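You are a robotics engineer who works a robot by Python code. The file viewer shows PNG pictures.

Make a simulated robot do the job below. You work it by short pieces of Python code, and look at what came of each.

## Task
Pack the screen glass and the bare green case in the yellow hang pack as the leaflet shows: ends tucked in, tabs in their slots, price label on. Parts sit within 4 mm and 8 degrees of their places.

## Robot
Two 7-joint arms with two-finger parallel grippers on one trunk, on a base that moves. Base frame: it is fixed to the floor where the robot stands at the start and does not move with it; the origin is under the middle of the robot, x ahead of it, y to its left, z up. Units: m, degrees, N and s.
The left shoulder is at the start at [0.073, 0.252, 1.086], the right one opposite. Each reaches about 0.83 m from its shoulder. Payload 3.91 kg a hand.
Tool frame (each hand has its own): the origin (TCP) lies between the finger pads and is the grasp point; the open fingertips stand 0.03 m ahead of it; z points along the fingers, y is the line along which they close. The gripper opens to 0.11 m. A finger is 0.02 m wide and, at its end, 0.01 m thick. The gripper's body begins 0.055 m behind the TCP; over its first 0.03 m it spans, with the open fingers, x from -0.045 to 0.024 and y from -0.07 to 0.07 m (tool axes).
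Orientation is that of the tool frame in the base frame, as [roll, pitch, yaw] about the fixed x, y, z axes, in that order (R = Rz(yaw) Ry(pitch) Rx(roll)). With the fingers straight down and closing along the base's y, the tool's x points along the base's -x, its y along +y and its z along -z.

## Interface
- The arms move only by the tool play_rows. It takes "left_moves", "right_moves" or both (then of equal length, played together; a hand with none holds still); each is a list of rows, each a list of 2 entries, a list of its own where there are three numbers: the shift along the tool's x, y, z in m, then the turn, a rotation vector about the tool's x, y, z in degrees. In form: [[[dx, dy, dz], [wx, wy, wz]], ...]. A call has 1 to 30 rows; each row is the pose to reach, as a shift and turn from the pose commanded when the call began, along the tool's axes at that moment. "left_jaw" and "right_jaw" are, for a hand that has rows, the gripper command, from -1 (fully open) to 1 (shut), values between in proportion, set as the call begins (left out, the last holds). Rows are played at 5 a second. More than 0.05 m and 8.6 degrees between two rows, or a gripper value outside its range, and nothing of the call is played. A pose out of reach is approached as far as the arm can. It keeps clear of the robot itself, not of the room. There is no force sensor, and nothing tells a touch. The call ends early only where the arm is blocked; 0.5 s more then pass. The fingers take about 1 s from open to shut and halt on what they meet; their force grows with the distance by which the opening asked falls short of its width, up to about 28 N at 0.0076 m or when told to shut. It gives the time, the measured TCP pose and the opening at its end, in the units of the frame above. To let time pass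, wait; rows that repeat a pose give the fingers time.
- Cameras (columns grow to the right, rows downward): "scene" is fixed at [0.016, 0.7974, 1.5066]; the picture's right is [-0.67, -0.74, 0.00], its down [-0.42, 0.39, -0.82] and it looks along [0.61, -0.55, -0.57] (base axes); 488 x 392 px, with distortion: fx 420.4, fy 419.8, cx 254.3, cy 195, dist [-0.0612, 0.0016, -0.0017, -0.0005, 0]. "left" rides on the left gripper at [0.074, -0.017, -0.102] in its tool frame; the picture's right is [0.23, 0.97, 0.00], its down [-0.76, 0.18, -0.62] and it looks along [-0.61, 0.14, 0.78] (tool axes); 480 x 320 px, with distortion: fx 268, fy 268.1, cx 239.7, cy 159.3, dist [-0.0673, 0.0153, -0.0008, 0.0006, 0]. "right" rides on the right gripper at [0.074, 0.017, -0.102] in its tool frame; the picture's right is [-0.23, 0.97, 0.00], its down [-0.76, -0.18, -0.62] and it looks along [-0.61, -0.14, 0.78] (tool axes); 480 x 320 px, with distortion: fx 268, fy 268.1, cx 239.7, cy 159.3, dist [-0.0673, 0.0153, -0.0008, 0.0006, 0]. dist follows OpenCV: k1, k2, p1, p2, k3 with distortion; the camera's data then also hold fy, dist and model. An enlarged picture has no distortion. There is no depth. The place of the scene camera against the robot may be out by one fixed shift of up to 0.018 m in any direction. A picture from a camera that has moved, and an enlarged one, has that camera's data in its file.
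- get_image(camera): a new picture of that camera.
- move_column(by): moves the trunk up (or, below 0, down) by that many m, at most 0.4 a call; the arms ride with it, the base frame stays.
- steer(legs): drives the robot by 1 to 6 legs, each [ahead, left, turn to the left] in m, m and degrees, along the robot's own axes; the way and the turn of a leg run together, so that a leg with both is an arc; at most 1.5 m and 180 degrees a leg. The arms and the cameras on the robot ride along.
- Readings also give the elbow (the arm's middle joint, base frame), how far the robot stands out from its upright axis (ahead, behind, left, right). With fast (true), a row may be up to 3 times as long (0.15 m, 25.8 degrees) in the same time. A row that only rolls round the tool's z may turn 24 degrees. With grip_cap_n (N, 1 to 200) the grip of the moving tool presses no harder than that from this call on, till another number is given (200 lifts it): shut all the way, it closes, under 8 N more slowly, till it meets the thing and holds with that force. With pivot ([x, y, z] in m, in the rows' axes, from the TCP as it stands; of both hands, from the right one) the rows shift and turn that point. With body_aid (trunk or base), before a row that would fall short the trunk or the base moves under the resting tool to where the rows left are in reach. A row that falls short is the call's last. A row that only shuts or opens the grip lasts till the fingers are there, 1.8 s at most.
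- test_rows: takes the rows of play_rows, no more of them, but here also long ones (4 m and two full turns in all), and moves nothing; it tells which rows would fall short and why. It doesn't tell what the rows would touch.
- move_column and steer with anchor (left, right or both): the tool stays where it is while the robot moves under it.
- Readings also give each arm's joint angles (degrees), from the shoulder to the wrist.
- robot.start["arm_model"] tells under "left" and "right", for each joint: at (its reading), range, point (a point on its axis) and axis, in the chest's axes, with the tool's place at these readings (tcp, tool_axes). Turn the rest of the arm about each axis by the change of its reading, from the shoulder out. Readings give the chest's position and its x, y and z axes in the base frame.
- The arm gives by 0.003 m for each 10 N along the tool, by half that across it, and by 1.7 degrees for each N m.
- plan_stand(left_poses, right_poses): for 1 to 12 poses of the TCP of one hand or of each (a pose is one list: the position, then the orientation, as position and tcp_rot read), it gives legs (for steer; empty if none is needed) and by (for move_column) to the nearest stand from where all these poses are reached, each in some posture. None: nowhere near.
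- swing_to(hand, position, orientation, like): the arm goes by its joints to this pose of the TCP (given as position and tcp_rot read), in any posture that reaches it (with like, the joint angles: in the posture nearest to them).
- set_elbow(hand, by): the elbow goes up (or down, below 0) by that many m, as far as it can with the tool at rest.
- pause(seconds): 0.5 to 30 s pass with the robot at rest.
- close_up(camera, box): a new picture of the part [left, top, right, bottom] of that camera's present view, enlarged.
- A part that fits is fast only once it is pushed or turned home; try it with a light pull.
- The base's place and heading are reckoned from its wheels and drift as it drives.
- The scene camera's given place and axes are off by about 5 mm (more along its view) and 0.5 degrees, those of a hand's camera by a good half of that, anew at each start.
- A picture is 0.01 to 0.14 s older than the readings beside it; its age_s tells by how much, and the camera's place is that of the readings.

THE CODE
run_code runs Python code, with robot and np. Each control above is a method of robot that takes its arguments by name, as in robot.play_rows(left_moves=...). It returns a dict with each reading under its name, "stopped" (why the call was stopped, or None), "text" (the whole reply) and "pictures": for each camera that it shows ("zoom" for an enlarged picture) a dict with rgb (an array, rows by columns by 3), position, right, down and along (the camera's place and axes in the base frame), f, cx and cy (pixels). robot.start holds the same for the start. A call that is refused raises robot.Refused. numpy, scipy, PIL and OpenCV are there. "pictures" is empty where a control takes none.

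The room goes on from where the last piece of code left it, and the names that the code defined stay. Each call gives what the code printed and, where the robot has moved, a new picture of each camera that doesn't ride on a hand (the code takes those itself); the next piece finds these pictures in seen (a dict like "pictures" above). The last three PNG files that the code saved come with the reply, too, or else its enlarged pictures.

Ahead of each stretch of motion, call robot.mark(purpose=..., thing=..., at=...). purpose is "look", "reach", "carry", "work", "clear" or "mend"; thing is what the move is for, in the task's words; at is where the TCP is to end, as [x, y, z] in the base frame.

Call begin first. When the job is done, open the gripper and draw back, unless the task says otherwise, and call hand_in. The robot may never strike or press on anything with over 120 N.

Request:
begin()

```text
The code runs in /workdir/runs/start0.
time: 0.0
left_position: [0.263, 0.2539, 1.203]
left_tcp_rot: [-179.8, 0.0, -179.9]
left_finger_gap: 0.1101
left_joint angles: [22.8, 125.2, 61.6, 122.5, -31.4, 103.7, -116.7]
left_elbow: [0.1178, 0.5084, 1.2942]
right_position: [0.3653, 0.006, 1.1605]
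right_tcp_rot: [180.0, 0.0, -180.0]
right_finger_gap: 0.1097
right_joint angles: [139.9, 7.2, -63.0, 96.6, -65.5, 115.2, -80.4]
right_elbow: [0.3854, -0.2655, 1.2057]
trunk travel left (down, up): [-0.35, 0.164]
robot x, y, heading: [-0.0001, -0.0005, -0.0]
stands out: [0.453, 0.306, 0.583, 0.332]
chest position: [0.0567, 0.0003, 1.0961]
chest axes: [[0.8595, 0.0, -0.5112], [0.0, 1.0, 0.0], [0.5112, 0.0, 0.8595]]
at 0 s; pictures: scene
```

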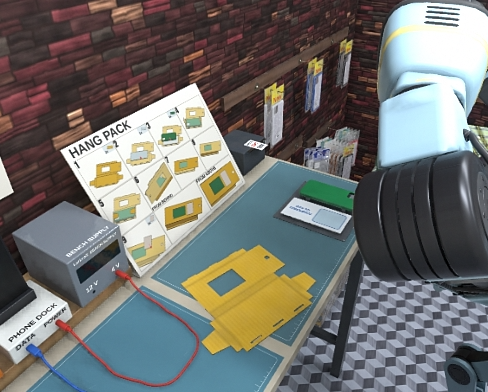

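```python
from PIL import Image
import os
print(robot.start.keys())
print(robot.start['text'])
print(robot.start['arm_model'])
def save(p,name,s=1):
    im=Image.fromarray(p['rgb'] if isinstance(p,dict) else p)
    if s!=1: im=im.resize((im.width*s,im.height*s),Image.LANCZOS)
    im.save(name)
r=robot.close_up(camera='scene',box=[55,75,255,280]); p=r['pictures']['zoom']; print({k:v for k,v in p.items() if k!='rgb'},p['rgb'].shape); save(p,'a.png')
r=robot.get_image(camera='left'); L0=r['pictures']['left']; save(L0,'l.png',2)
r=robot.get_image(camera='right'); R0=r['pictures']['right']; save(R0,'r.png',2)
print(os.getcwd())
```

```text
dict_keys(['stopped', 'text', 'time', 'left_position', 'left_tcp_rot', 'left_finger_gap', 'left_joint angles', 'left_elbow', 'right_position', 'right_tcp_rot', 'right_finger_gap', 'right_joint angles', 'right_elbow', 'trunk travel left (down, up)', 'robot x, y, heading', 'stands out', 'chest position', 'chest axes', 'pictures', 'arm_model'])
time: 0.0
left_position: [0.263, 0.2539, 1.203]
left_tcp_rot: [-179.8, 0.0, -179.9]
left_finger_gap: 0.1101
left_joint angles: [22.8, 125.2, 61.6, 122.5, -31.4, 103.7, -116.7]
left_elbow: [0.1178, 0.5084, 1.2942]
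right_position: [0.3653, 0.006, 1.1605]
right_tcp_rot: [180.0, 0.0, -180.0]
right_finger_gap: 0.1097
right_joint angles: [139.9, 7.2, -63.0, 96.6, -65.5, 115.2, -80.4]
right_elbow: [0.3854, -0.2655, 1.2057]
trunk travel left (down, up): [-0.35, 0.164]
robot x, y, heading: [-0.0001, -0.0005, -0.0]
stands out: [0.453, 0.306, 0.583, 0.332]
chest position: [0.0567, 0.0003, 1.0961]
chest axes: [[0.8595, 0.0, -0.5112], [0.0, 1.0, 0.0], [0.5112, 0.0, 0.8595]]
{'left': {'at': [22.79, 125.17, 61.64, 122.53, -31.43, 103.73, -116.7], 'range': [[-66.0, 170.0], [-23.0, 147.0], [-147.0, 147.0], [2.0, 144.0], [-164.0, 164.0], [-115.0, 115.0], [-172.0, 172.0]], 'point': [[0.02, 0.182, 0.0], [0.02, 0.252, 0.0], [-0.0023, 0.3336, 0.053], [-0.0495, 0.5088, 0.2021], [-0.0276, 0.4361, 0.2714], [0.0255, 0.255, 0.3609], [0.0537, 0.255, 0.3137]], 'axis': [[0.0, -1.0, 0.0], [0.9219, 0.0, 0.3874], [0.2231, -0.8175, -0.531], [0.9617, 0.2736, -0.0171], [-0.2542, 0.8669, -0.4287], [0.7672, 0.4507, 0.4564], [-0.5117, 0.001, 0.8592]], 'slides': [False, False, False, False, False, False, False], 'tcp': [0.1228, 0.2548, 0.1977], 'tool_axes': [[-0.8592, -0.0015, -0.5117], [-0.0008, 1.0, -0.0016], [0.5117, -0.001, -0.8592]]}, 'right': {'at': [139.86, 7.22, -62.99, 96.59, -65.45, 115.16, -80.45], 'range': [[-66.0, 170.0], [-23.0, 147.0], [-147.0, 147.0], [2.0, 144.0], [-164.0, 164.0], [-115.0, 115.0], [-172.0, 172.0]], 'point': [[0.02, -0.182, 0.0], [0.02, -0.252, 0.0], [0.0839, -0.2646, 0.0757], [0.2246, -0.2673, 0.2637], [0.2087, -0.1803, 0.316], [0.1363, 0.0061, 0.3764], [0.1644, 0.0061, 0.3291]], 'axis': [[0.0, -1.0, 0.0], [0.7644, 0.0, -0.6447], [0.6396, -0.1258, 0.7583], [-0.7179, -0.4506, 0.5307], [-0.3466, 0.8924, 0.2889], [-0.8474, -0.1659, -0.5043], [0.5113, 0.0003, -0.8594]], 'slides': [False, False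, False, False, False, False, False], 'tcp': [0.2334, 0.0062, 0.2131], 'tool_axes': [[-0.8594, 0.0001, -0.5113], [-0.0001, 1.0, 0.0003], [0.5113, 0.0003, -0.8594]]}}
{'position': array([0.016 , 0.7974, 1.5066]), 'right': array([-0.6725, -0.7401,  0.    ]), 'down': array([-0.4245,  0.3858, -0.8191]), 'along': array([ 0.6062, -0.5509, -0.5736]), 'f': 788.3, 'cx': 433.4, 'cy': 228.9, 'age_s': 0.11} (392, 488, 3)
/workdir/runs/start0
at 0 s; pictures: a.png, l.png, r.png
```

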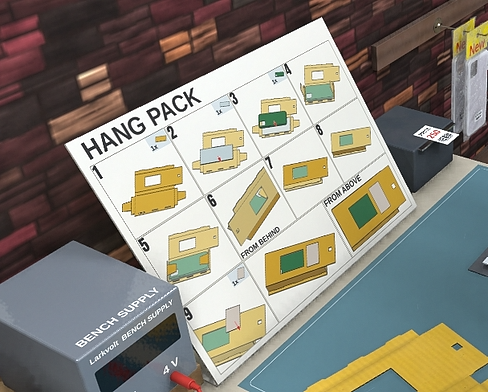

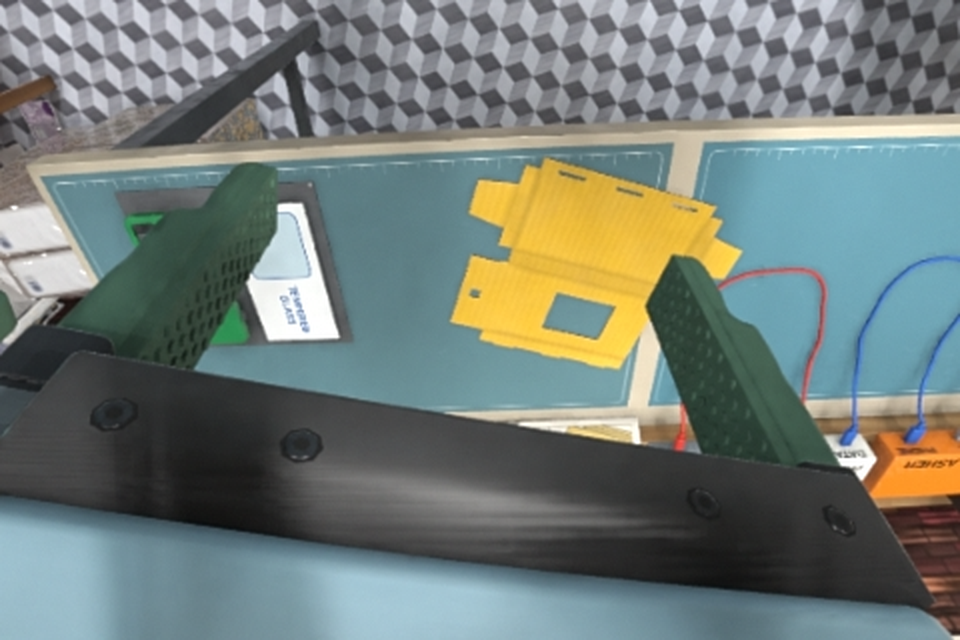

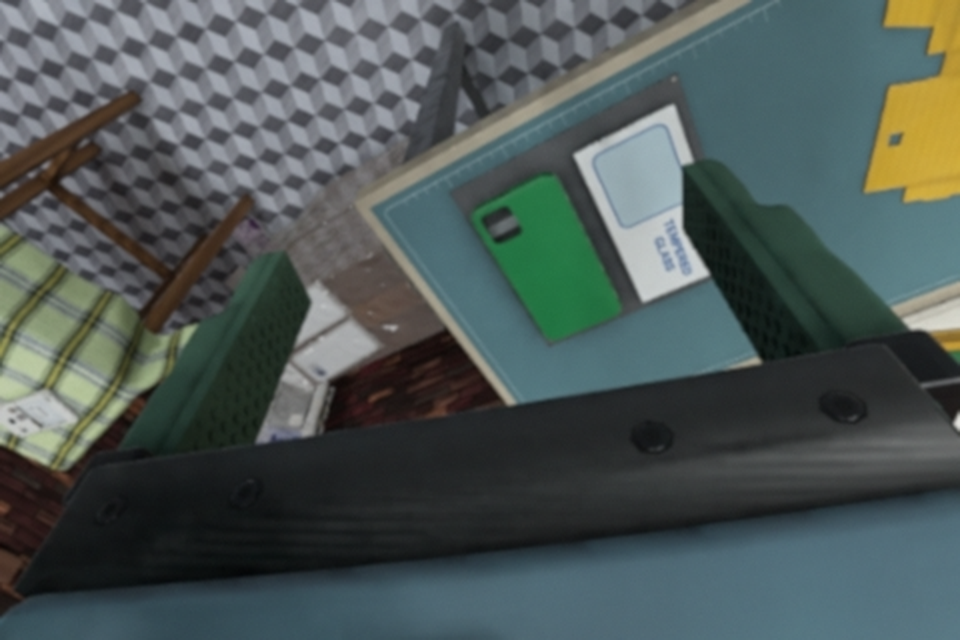

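```python
def zoom(cam,box):
    return robot.close_up(camera=cam,box=box)['pictures']['zoom']
save(zoom('scene',[72,125,152,190]),'a.png',2)
save(zoom('scene',[140,90,220,155]),'b.png',2)
save(zoom('scene',[160,125,245,200]),'c.png',2)
```

```text
at 0 s; pictures: a.png, b.png, c.png
```

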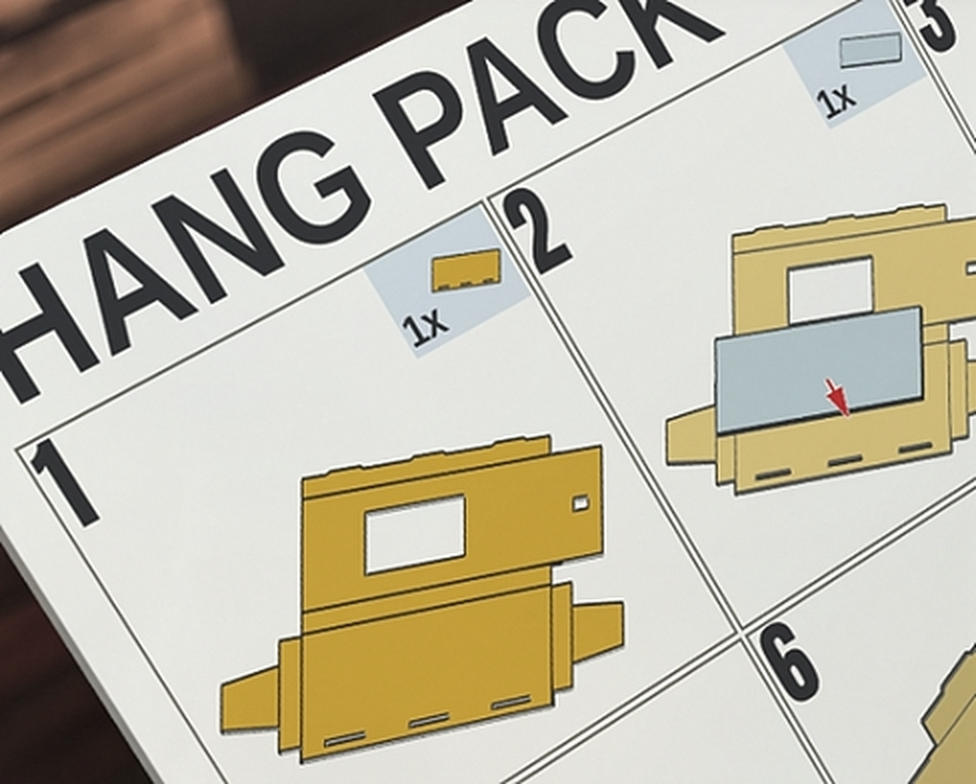

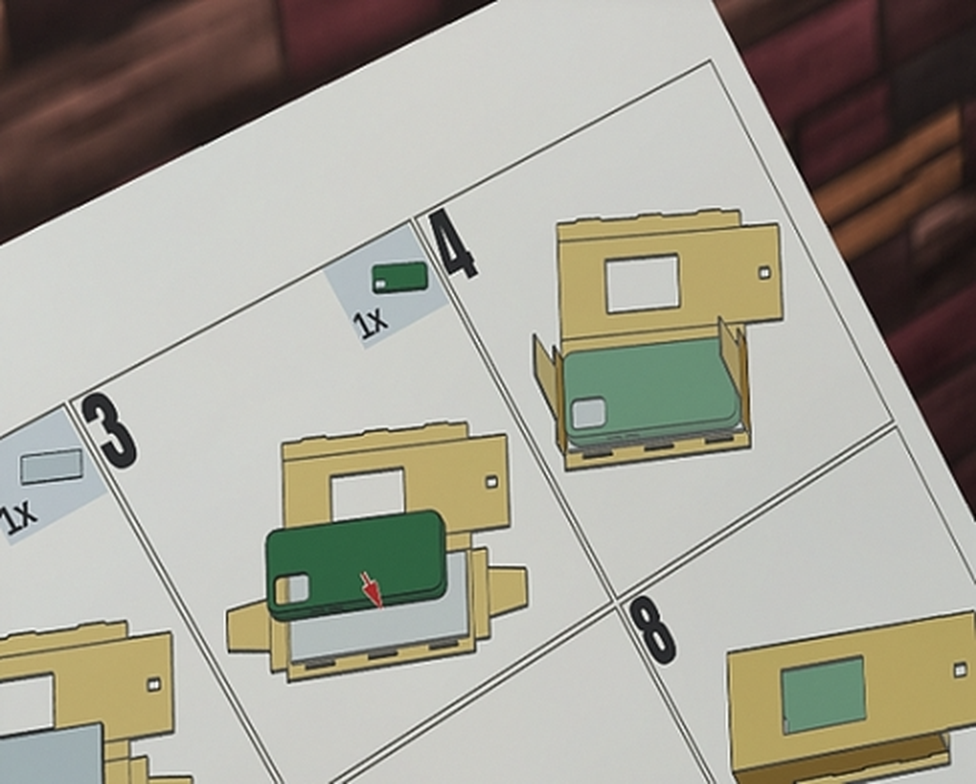

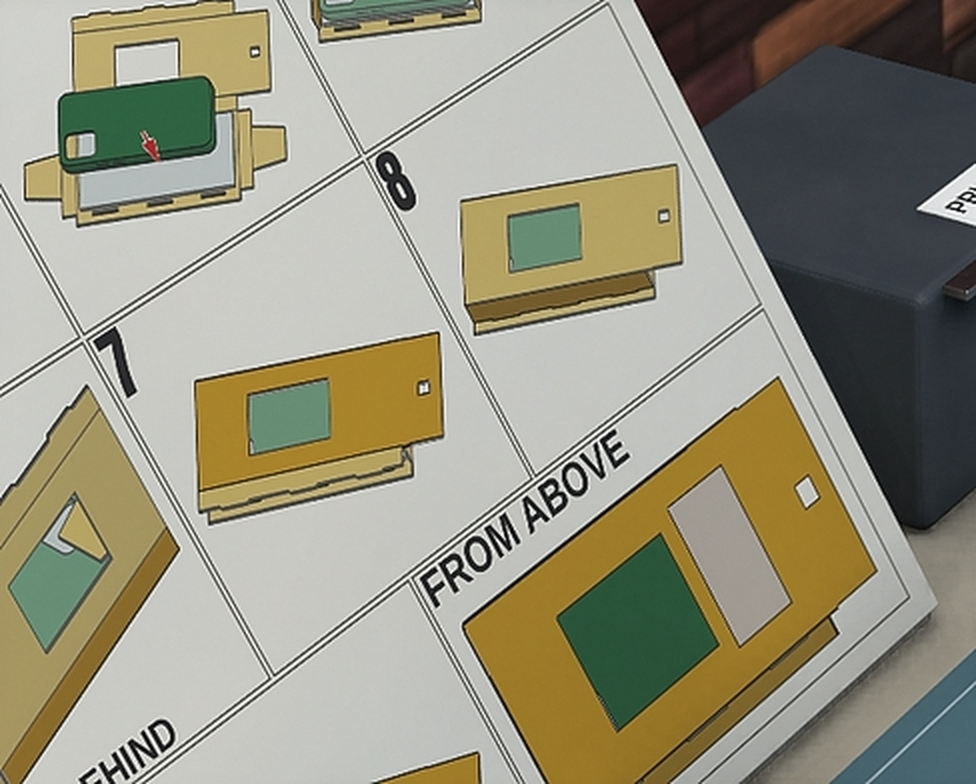

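```python
save(zoom('scene',[95,160,175,225]),'a.png',2)
save(zoom('scene',[110,205,190,275]),'b.png',2)
save(zoom('scene',[150,160,245,235]),'c.png',2)
```

```text
at 0 s; pictures: a.png, b.png, c.png
```

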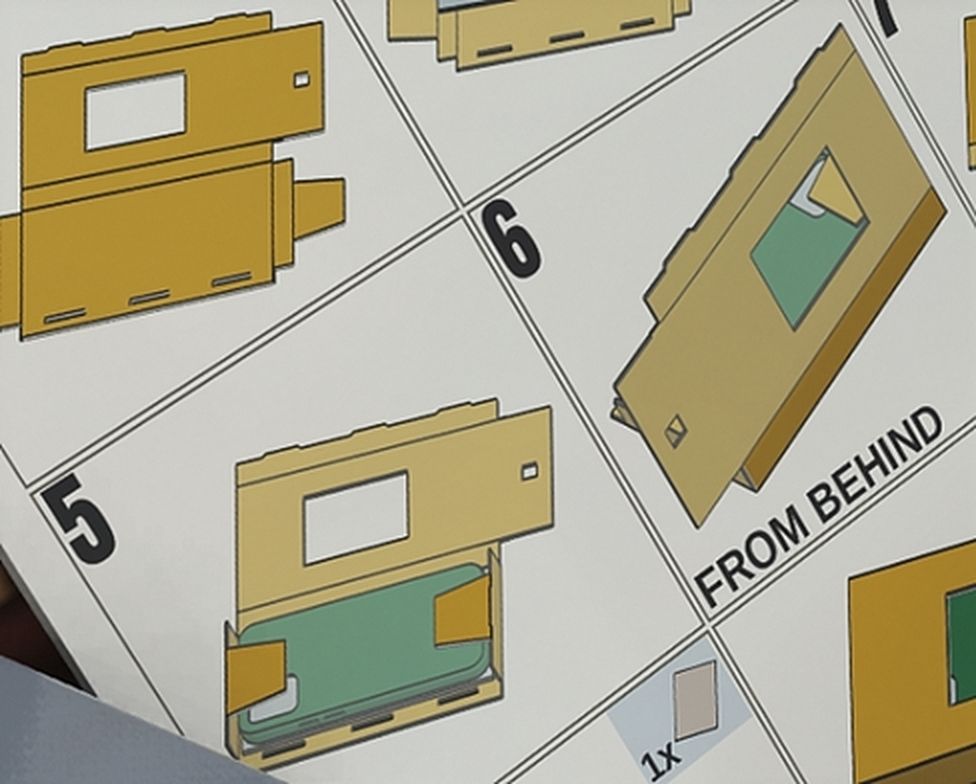

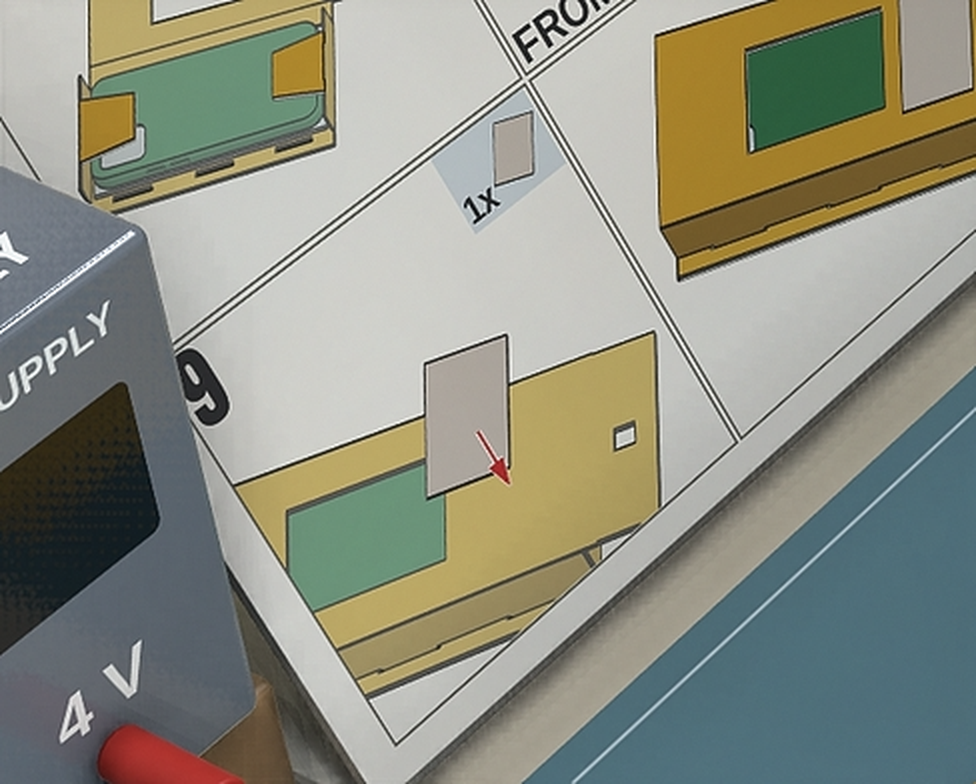

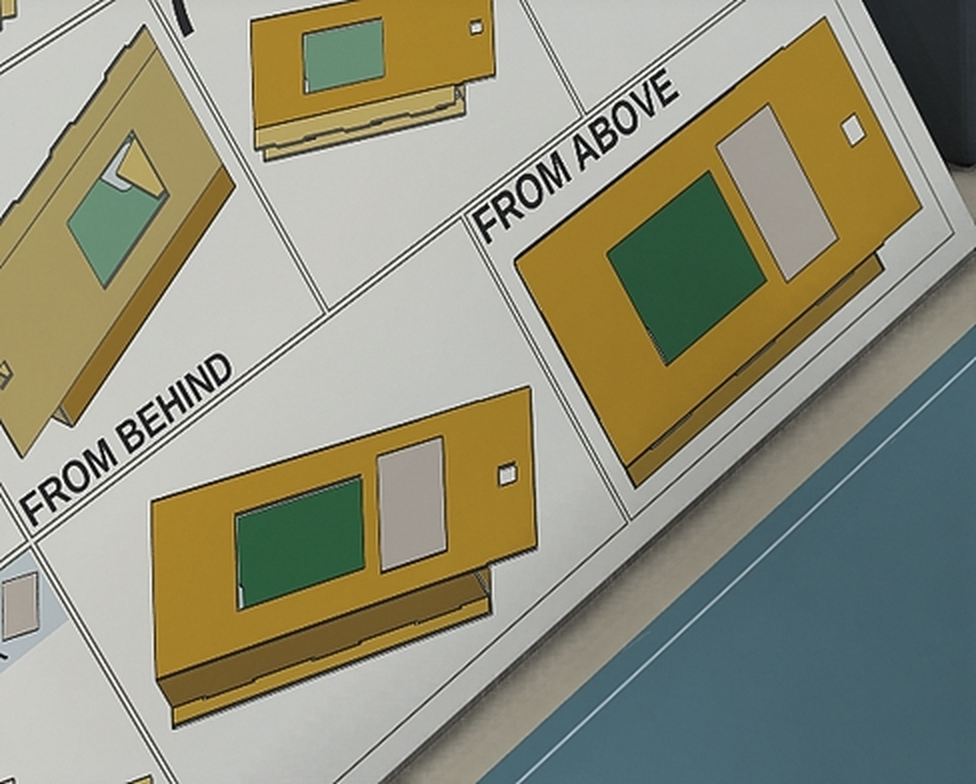

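```python
save(zoom('scene',[175,235,325,360]),'a.png',2)
save(zoom('scene',[270,170,360,245]),'b.png',2)
save(zoom('scene',[215,115,295,180]),'c.png',2)
```

```text
at 0 s; pictures: a.png, b.png, c.png
```

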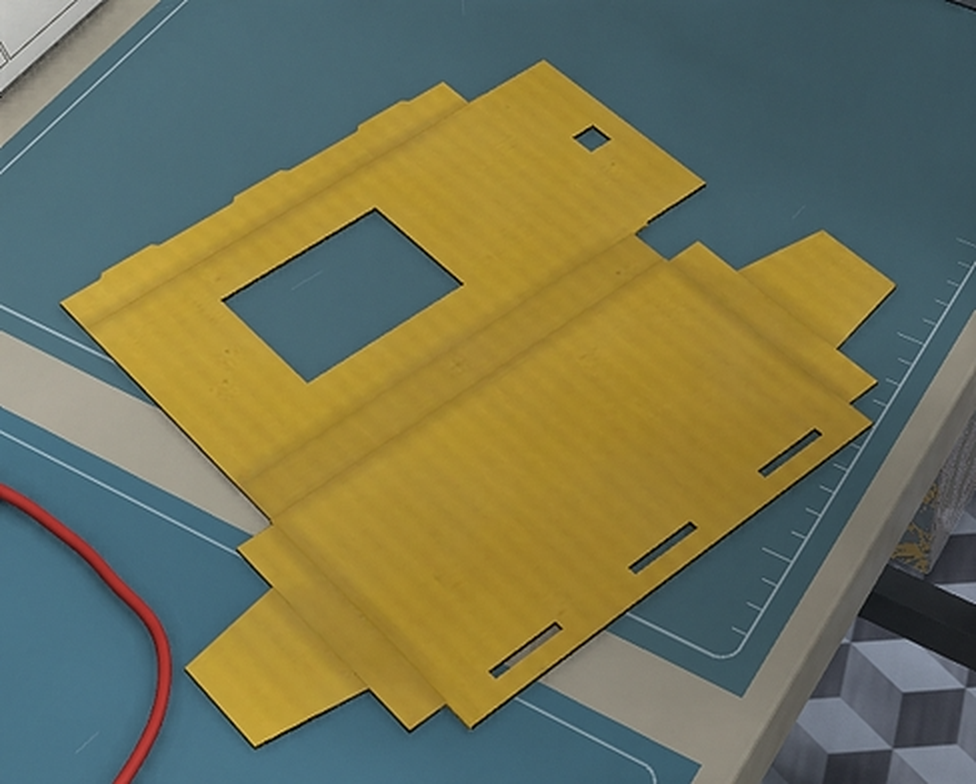

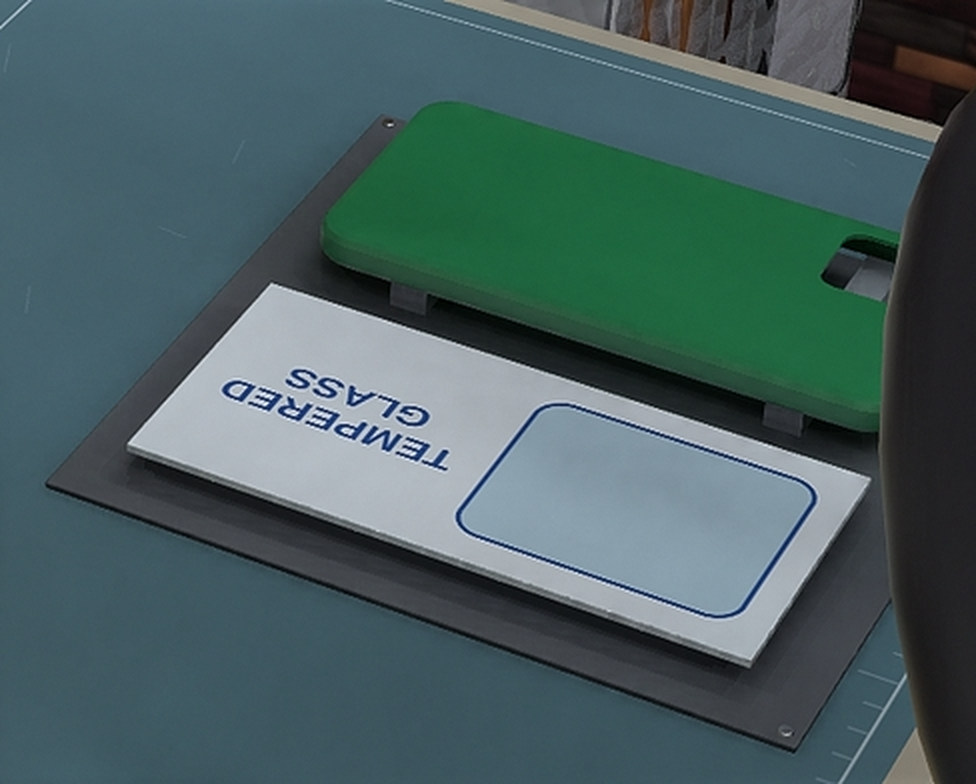

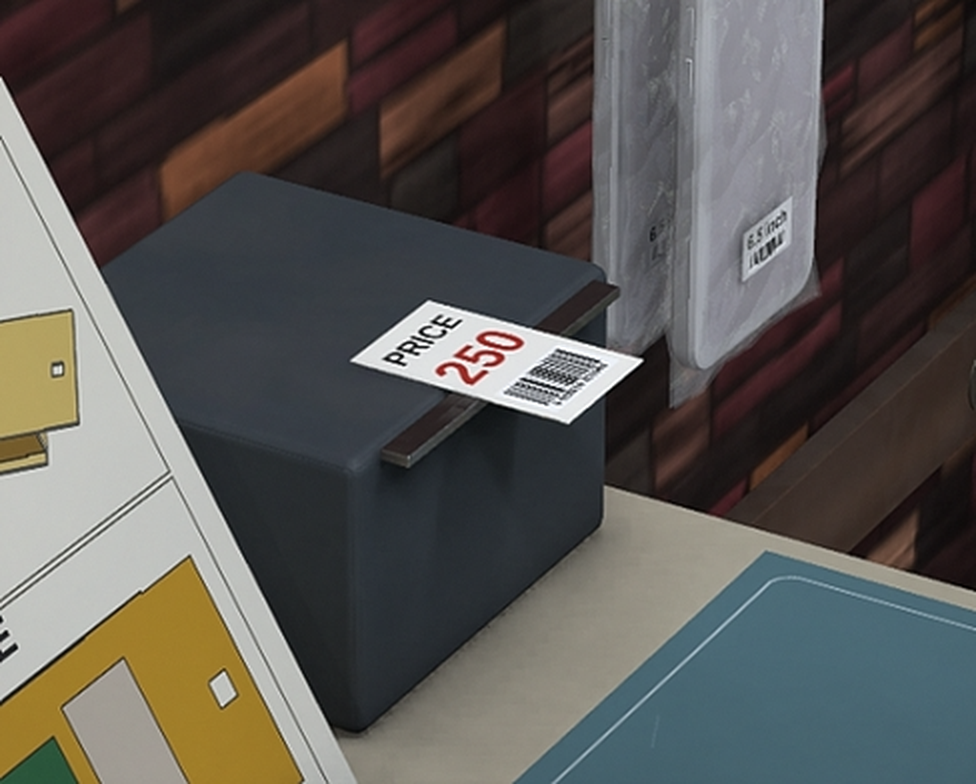

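```python
import cv2
from scipy.spatial.transform import Rotation as Rot
from scipy.optimize import least_squares
np.set_printoptions(precision=4,suppress=True,linewidth=150)
print({k:v for k,v in L0.items() if k!='rgb'})
print({k:v for k,v in R0.items() if k!='rgb'})
S0=robot.start['pictures']['scene']
print({k:v for k,v in S0.items() if k!='rgb'})
ZL=zoom('left',[215,65,385,195]); save(ZL,'a.png',2)
ZR=zoom('right',[215,25,395,180]); save(ZR,'b.png',2)
ZR2=zoom('right',[400,0,480,110]); save(ZR2,'c.png',2)
for z in (ZL,ZR,ZR2): print({k:v for k,v in z.items() if k!='rgb'},z['rgb'].shape)
```

```text
{'position': array([0.1867, 0.2368, 1.3055]), 'right': array([-0.2291,  0.9734, -0.0025]), 'down': array([0.7609, 0.1807, 0.6232]), 'along': array([ 0.6071,  0.1409, -0.782 ]), 'f': 268.0, 'cx': 239.7, 'cy': 159.3, 'fy': 268.1, 'dist': array([-0.0673,  0.0153, -0.0008,  0.0006,  0.    ]), 'model': 'radial', 'age_s': 0.093}
{'position': array([0.2917, 0.0241, 1.263 ]), 'right': array([0.2269, 0.9739, 0.0008]), 'down': array([ 0.7612, -0.1779,  0.6237]), 'along': array([ 0.6077, -0.1409, -0.7816]), 'f': 268.0, 'cx': 239.7, 'cy': 159.3, 'fy': 268.1, 'dist': array([-0.0673,  0.0153, -0.0008,  0.0006,  0.    ]), 'model': 'radial', 'age_s': 0.108}
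{'position': array([0.016 , 0.7974, 1.5066]), 'right': array([-0.6725, -0.7401,  0.    ]), 'down': array([-0.4245,  0.3858, -0.8191]), 'along': array([ 0.6062, -0.5509, -0.5736]), 'f': 420.4, 'cx': 254.3, 'cy': 195.0, 'fy': 419.8, 'dist': array([-0.0612,  0.0016, -0.0017, -0.0005,  0.    ]), 'model': 'radial', 'age_s': 0.11}
{'position': array([0.1867, 0.2368, 1.3055]), 'right': array([-0.2291,  0.9734, -0.0025]), 'down': array([0.7609, 0.1807, 0.6232]), 'along': array([ 0.6071,  0.1409, -0.782 ]), 'f': 644.4, 'cx': 90.8, 'cy': 232.3, 'age_s': 0.093} (320, 480, 3)
{'position': array([0.2917, 0.0241, 1.263 ]), 'right': array([0.2269, 0.9739, 0.0008]), 'down': array([ 0.7612, -0.1779,  0.6237]), 'along': array([ 0.6077, -0.1409, -0.7816]), 'f': 535.5, 'cx': 104.5, 'cy': 277.4, 'age_s': 0.108} (320, 480, 3)
{'position': array([0.2917, 0.0241, 1.263 ]), 'right': array([0.2269, 0.9739, 0.0008]), 'down': array([ 0.7612, -0.1779,  0.6237]), 'along': array([ 0.6077, -0.1409, -0.7816]), 'f': 723.1, 'cx': -222.3, 'cy': 455.9, 'age_s': 0.108} (320, 480, 3)
at 0 s; pictures: a.png, b.png, c.png
```

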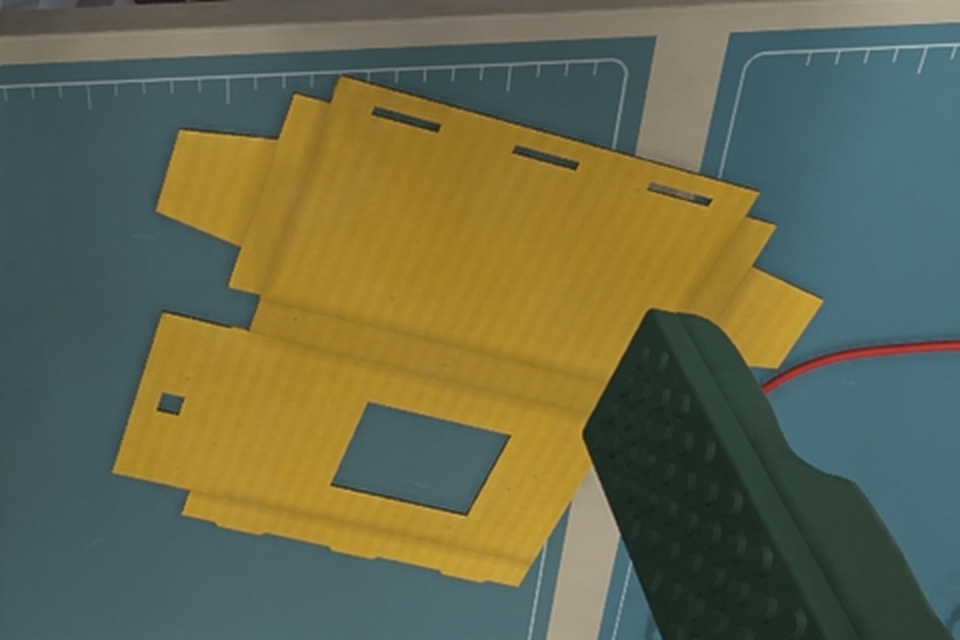

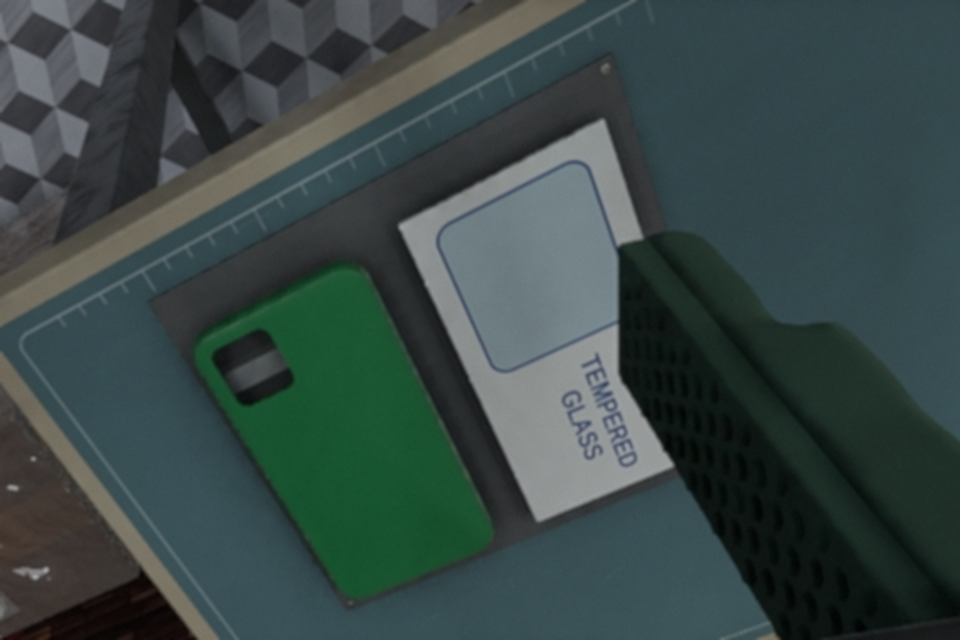

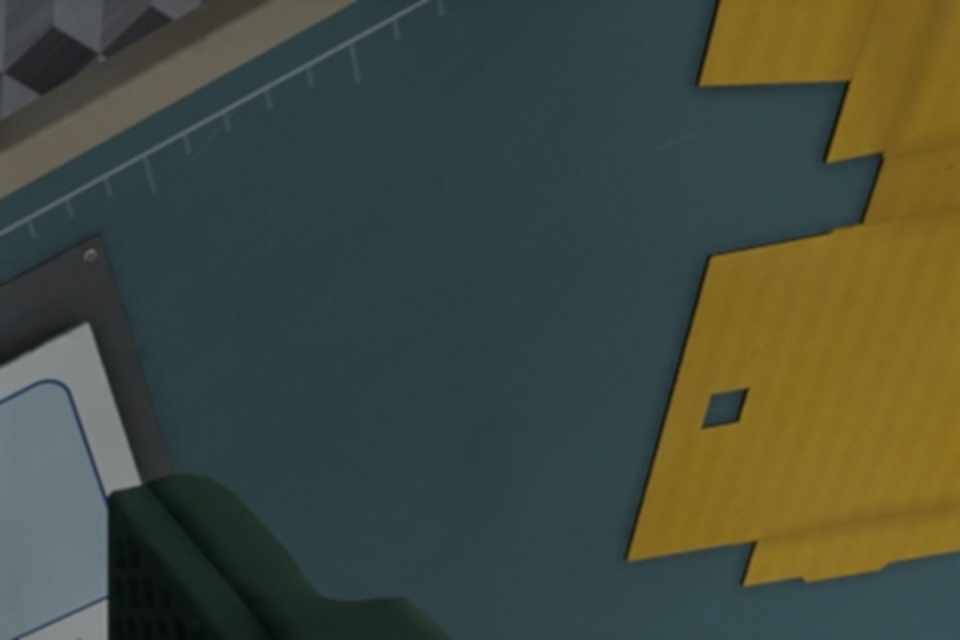

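```python
def axes(p):
    R=np.array([p['right'],p['down'],p['along']],float).T
    U,_,Vt=np.linalg.svd(R); return U@Vt
def ray(p,uv,s=1):
    u=(uv[0]+0.5)/s-0.5; v=(uv[1]+0.5)/s-0.5
    K=np.array([[p['f'],0,p['cx']],[0,p.get('fy',p['f']),p['cy']],[0,0,1]])
    if 'dist' in p:
        x,y=cv2.undistortPoints(np.array([[[u,v]]],float),K,np.array(p['dist']))[0,0]
    else: x,y=(u-p['cx'])/p['f'],(v-p['cy'])/p['f']
    d=axes(p)@np.array([x,y,1.]); return np.array(p['position'],float),d/np.linalg.norm(d)
def onz(p,uv,z,s=1):
    o,d=ray(p,uv,s); return o+d*(z-o[2])/d[2]
def proj(p,X,s=1):
    X=np.atleast_2d(X); c=(X-p['position'])@axes(p)
    x=c[:,0]/c[:,2]; y=c[:,1]/c[:,2]
    if 'dist' in p:
        k1,k2,p1,p2,k3=p['dist']; r2=x*x+y*y; g=1+k1*r2+k2*r2**2+k3*r2**3
        x,y=x*g+2*p1*x*y+p2*(r2+2*x*x), y*g+p1*(r2+2*y*y)+2*p2*x*y
    uv=np.stack([x*p['f']+p['cx'],y*p.get('fy',p['f'])+p['cy']],1)
    return (uv+0.5)*s-0.5
def tri(rays):
    A=np.zeros((3,3));b=np.zeros(3)
    for o,d in rays:
        M=np.eye(3)-np.outer(d,d);A+=M;b+=M@o
    X=np.linalg.solve(A,b)
    return X,[round(float(np.linalg.norm(np.cross(X-o,d))),4) for o,d in rays]
ZS=zoom('scene',[175,235,325,360])
pts={'hdr_far':((113,472),(627,561),(545,60)),'hdr_near':((163,311),(710,256),(706,184)),'flapc':((181,516),(743,586),(444,82)),'endw':((229,287),(826,163),(698,241)),'tuck':((156,210),(699,86),(823,230))}
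for k,(a,b,c) in pts.items():
    print(k,tri([ray(ZL,a,2),ray(ZR2,b,2)]),tri([ray(ZL,a,2),ray(ZS,c,2)]),tri([ray(ZR2,b,2),ray(ZS,c,2)]))
```

```text
hdr_far (array([0.5406, 0.2879, 0.8666]), [0.002, 0.002]) (array([0.557 , 0.29  , 0.8438]), [0.0005, 0.0005]) (array([0.5501, 0.2973, 0.8539]), [0.0006, 0.0006])
hdr_near (array([0.4558, 0.2913, 0.8649]), [0.0017, 0.0017]) (array([0.4674, 0.2933, 0.8449]), [0.0011, 0.0011]) (array([0.4624, 0.2999, 0.8539]), [0.0002, 0.0002])
flapc (array([0.5564, 0.3223, 0.8683]), [0.0014, 0.0014]) (array([0.5746, 0.3264, 0.8439]), [0.0004, 0.0004]) (array([0.5666, 0.3336, 0.8541]), [0.0009, 0.0009])
endw (array([0.4391, 0.3142, 0.8645]), [0.0015, 0.0015]) (array([0.4486, 0.3169, 0.8468]), [0.0009, 0.0009]) (array([0.4444, 0.3224, 0.8547]), [0.0001, 0.0001])
tuck (array([0.4133, 0.279 , 0.8644]), [0.0018, 0.0018]) (array([0.4222, 0.2803, 0.8464]), [0.0015, 0.0015]) (array([0.4185, 0.2865, 0.8547]), [0.0004, 0.0004])
at 0 s; pictures: 017_zoom.png
```

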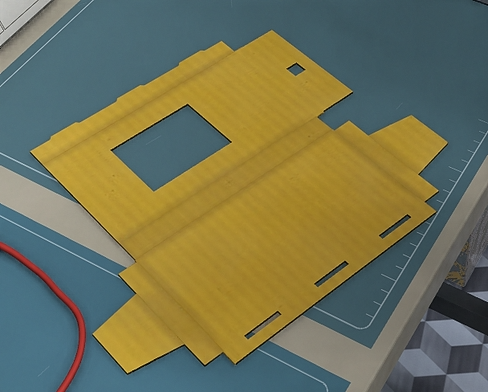

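```python
def ortho(p,z,x0,x1,y0,y1,res=0.0005):
    # image: up=+x, left=+y
    xs=np.arange(x1,x0,-res); ys=np.arange(y1,y0,-res)
    X,Y=np.meshgrid(xs,ys,indexing='ij')
    P=np.stack([X.ravel(),Y.ravel(),np.full(X.size,z)],1)
    uv=proj(p,P).astype(np.float32)
    return cv2.remap(p['rgb'],uv[:,0].reshape(X.shape),uv[:,1].reshape(X.shape),cv2.INTER_CUBIC)
def grid(im,x1,y1,res,step=0.05):
    im=im.copy();H,W=im.shape[:2]
    for x in np.arange(np.floor(x1/step)*step,x1-H*res,-step):
        r=int(round((x1-x)/res)); cv2.line(im,(0,r),(W,r),(255,255,255),1); cv2.putText(im,'%.2f'%x,(2,r-2),0,0.4,(255,0,0),1)
    for y in np.arange(np.floor(y1/step)*step,y1-W*res,-step):
        c=int(round((y1-y)/res)); cv2.line(im,(c,0),(c,H),(255,255,255),1); cv2.putText(im,'%.2f'%y,(c+2,12),0,0.4,(255,0,0),1)
    return im
save(grid(ortho(S0,0.857,0.25,0.95,-0.25,0.85,0.001),0.95,0.85,0.001,0.1),'a.png')
save(grid(ortho(ZS,0.857,0.32,0.64,0.25,0.58,0.00035),0.64,0.58,0.00035),'b.png')
save(grid(ortho(ZL,0.857,0.32,0.64,0.25,0.58,0.00035),0.64,0.58,0.00035),'c.png')
```

```text
at 0 s; pictures: a.png, b.png, c.png
```

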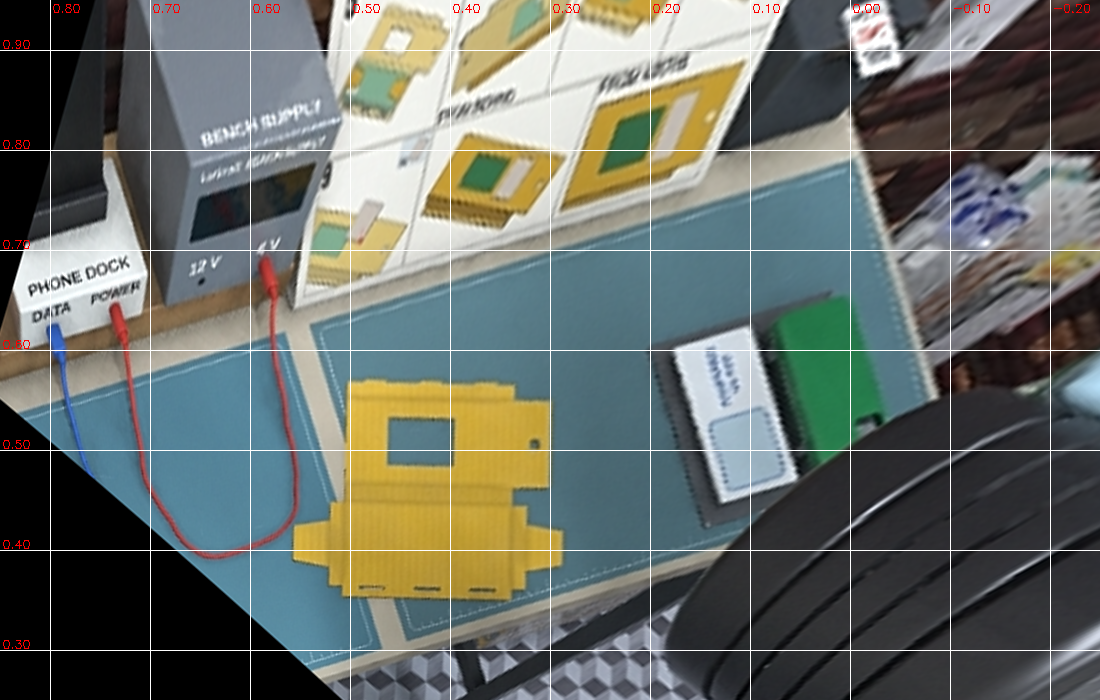

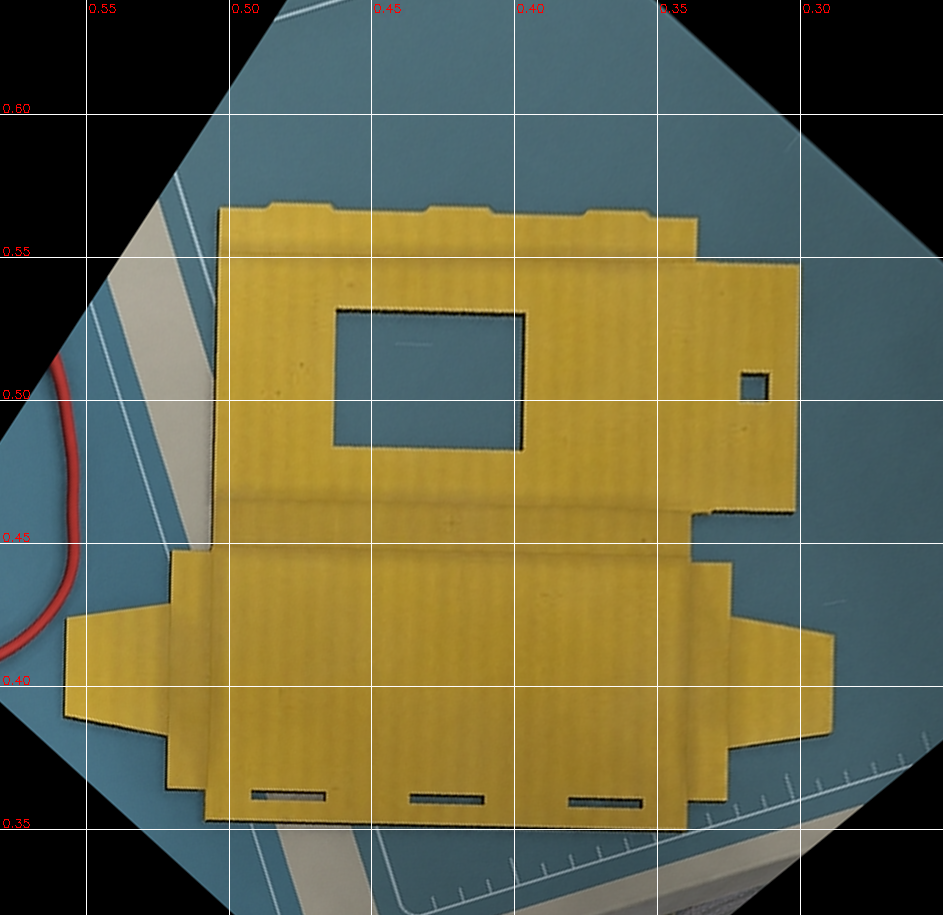

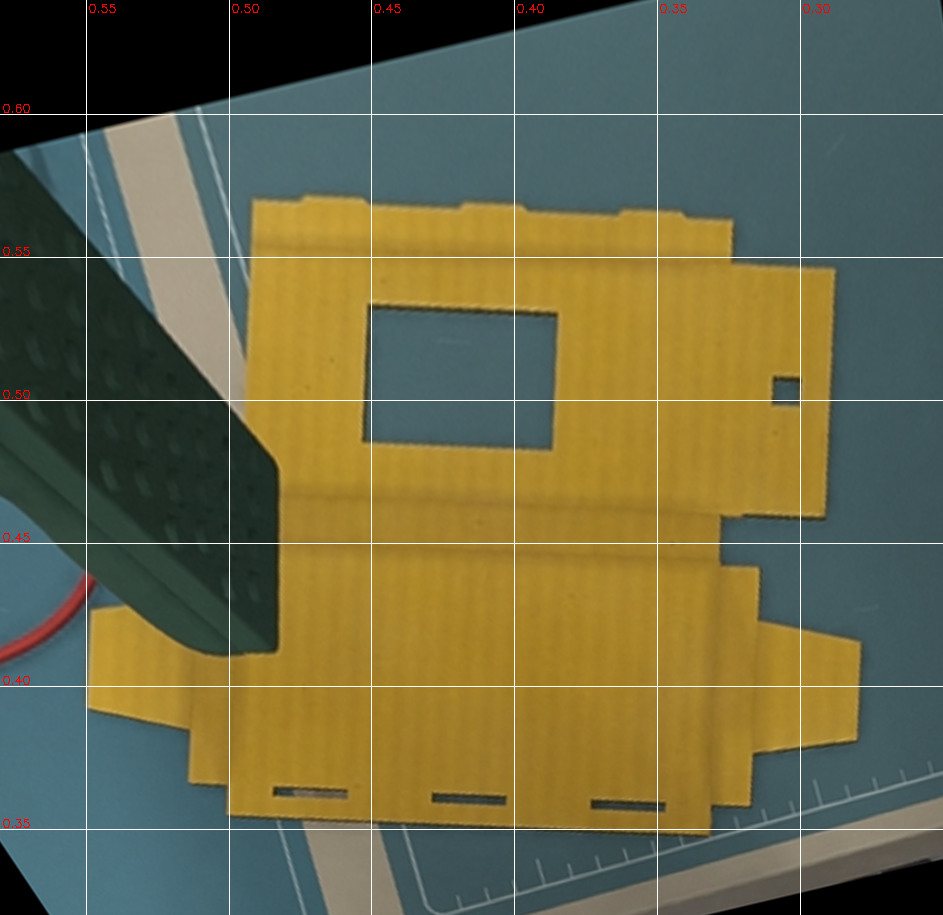

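```python
ZS1=zoom('scene',[195,305,260,360]); save(ZS1,'a.png',2)
ZS2=zoom('scene',[175,262,245,325]); save(ZS2,'b.png',2)
ZS3=zoom('scene',[250,240,325,310]); save(ZS3,'c.png',2)
```

```text
at 0 s; pictures: a.png, b.png, c.png
```

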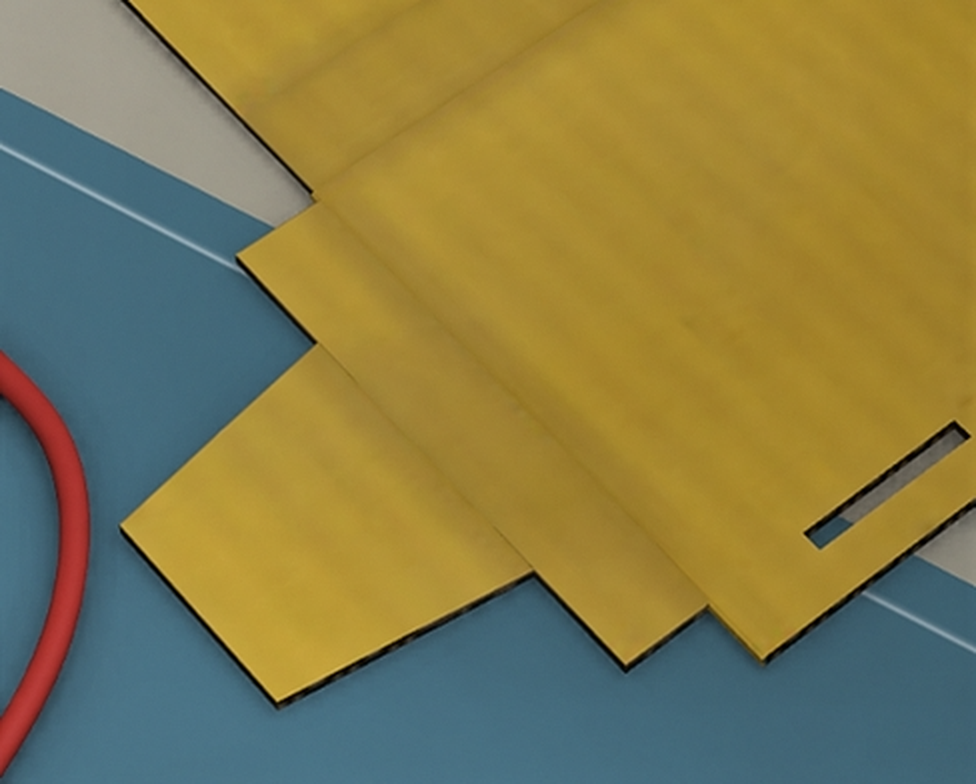

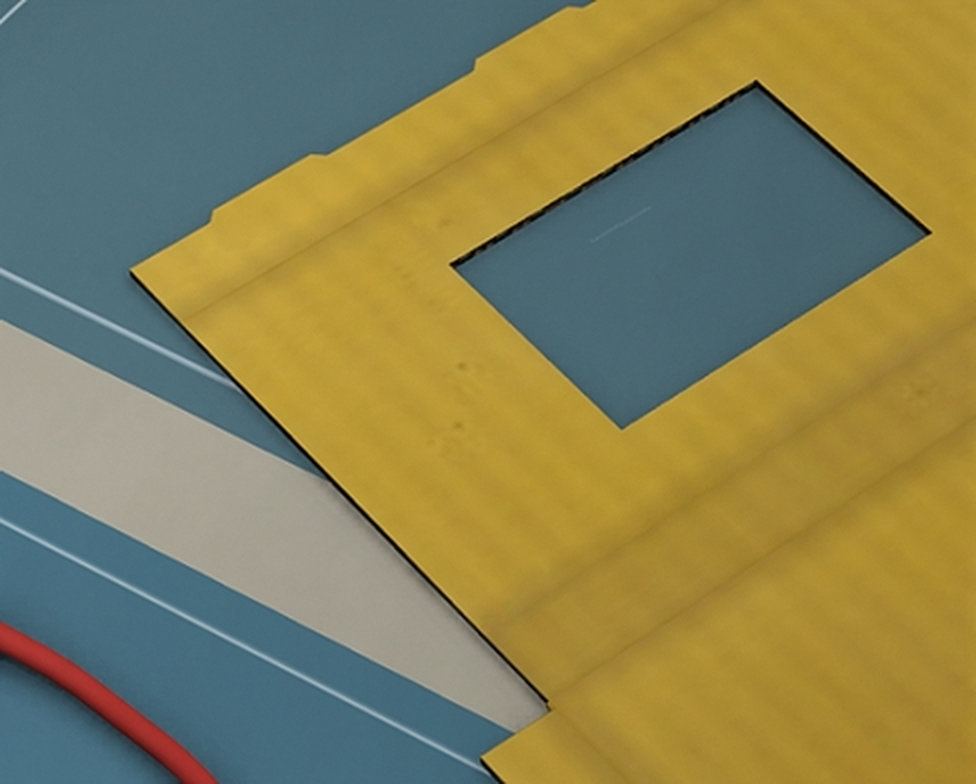

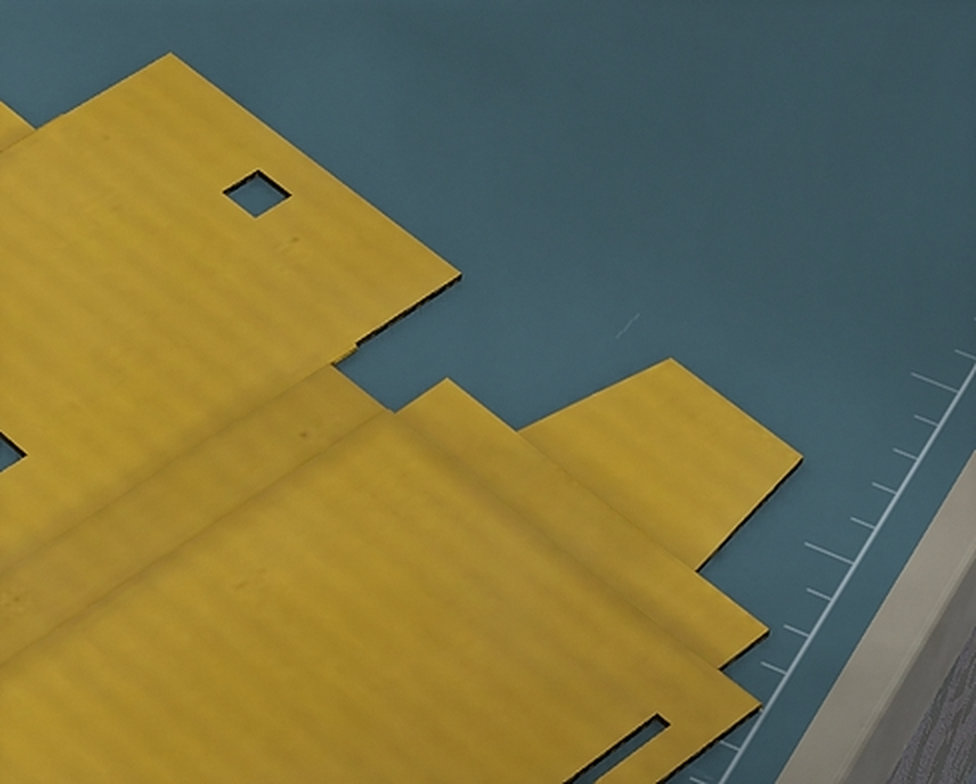

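```python
print('leg foot',onz(S0,(335,376),0), 'caster',onz(S0,(462,378),0))
print('left cam leg foot', onz(L0,(308,35),0,2), onz(R0,(452,30),0,2))
ZSd=zoom('scene',[215,115,295,180])
print('disp bottom', onz(ZSd,(360,733),0.857,2), onz(ZSd,(603,527),0.857,2))
o,d=ray(ZSd,(358,468),2); b=onz(ZSd,(360,733),0.857,2); t=np.dot(b[:2]-o[:2],d[:2])/np.dot(d[:2],d[:2]); top=o+d*t; print('top',top)
for uv in [(351,360),(430,300),(643,360),(568,423),(383,458),(410,462),(618,290)]: print(onz(ZSd,uv,top[2]+0.002,2))
save(zoom('scene',[280,250,488,392]),'a.png',2)
save(zoom('left',[0,0,240,160]),'b.png',2)
save(zoom('left',[240,0,480,160]),'c.png',2)
```

```text
leg foot [ 0.4826 -0.0525  0.    ] caster [ 0.1317 -0.4085  0.    ]
left cam leg foot [ 0.5011 -0.0866  0.    ] [ 0.4914 -0.0827  0.    ]
disp bottom [0.7934 0.1297 0.857 ] [0.8257 0.019  0.857 ]
top [0.7931 0.1293 0.9296]
[0.831  0.0983 0.9316]
[0.8413 0.0638 0.9316]
[0.784  0.0466 0.9316]
[0.7734 0.0811 0.9316]
[0.79   0.1242 0.9316]
[0.7844 0.1208 0.9316]
[0.8142 0.0262 0.9316]
at 0 s; pictures: a.png, b.png, c.png
```

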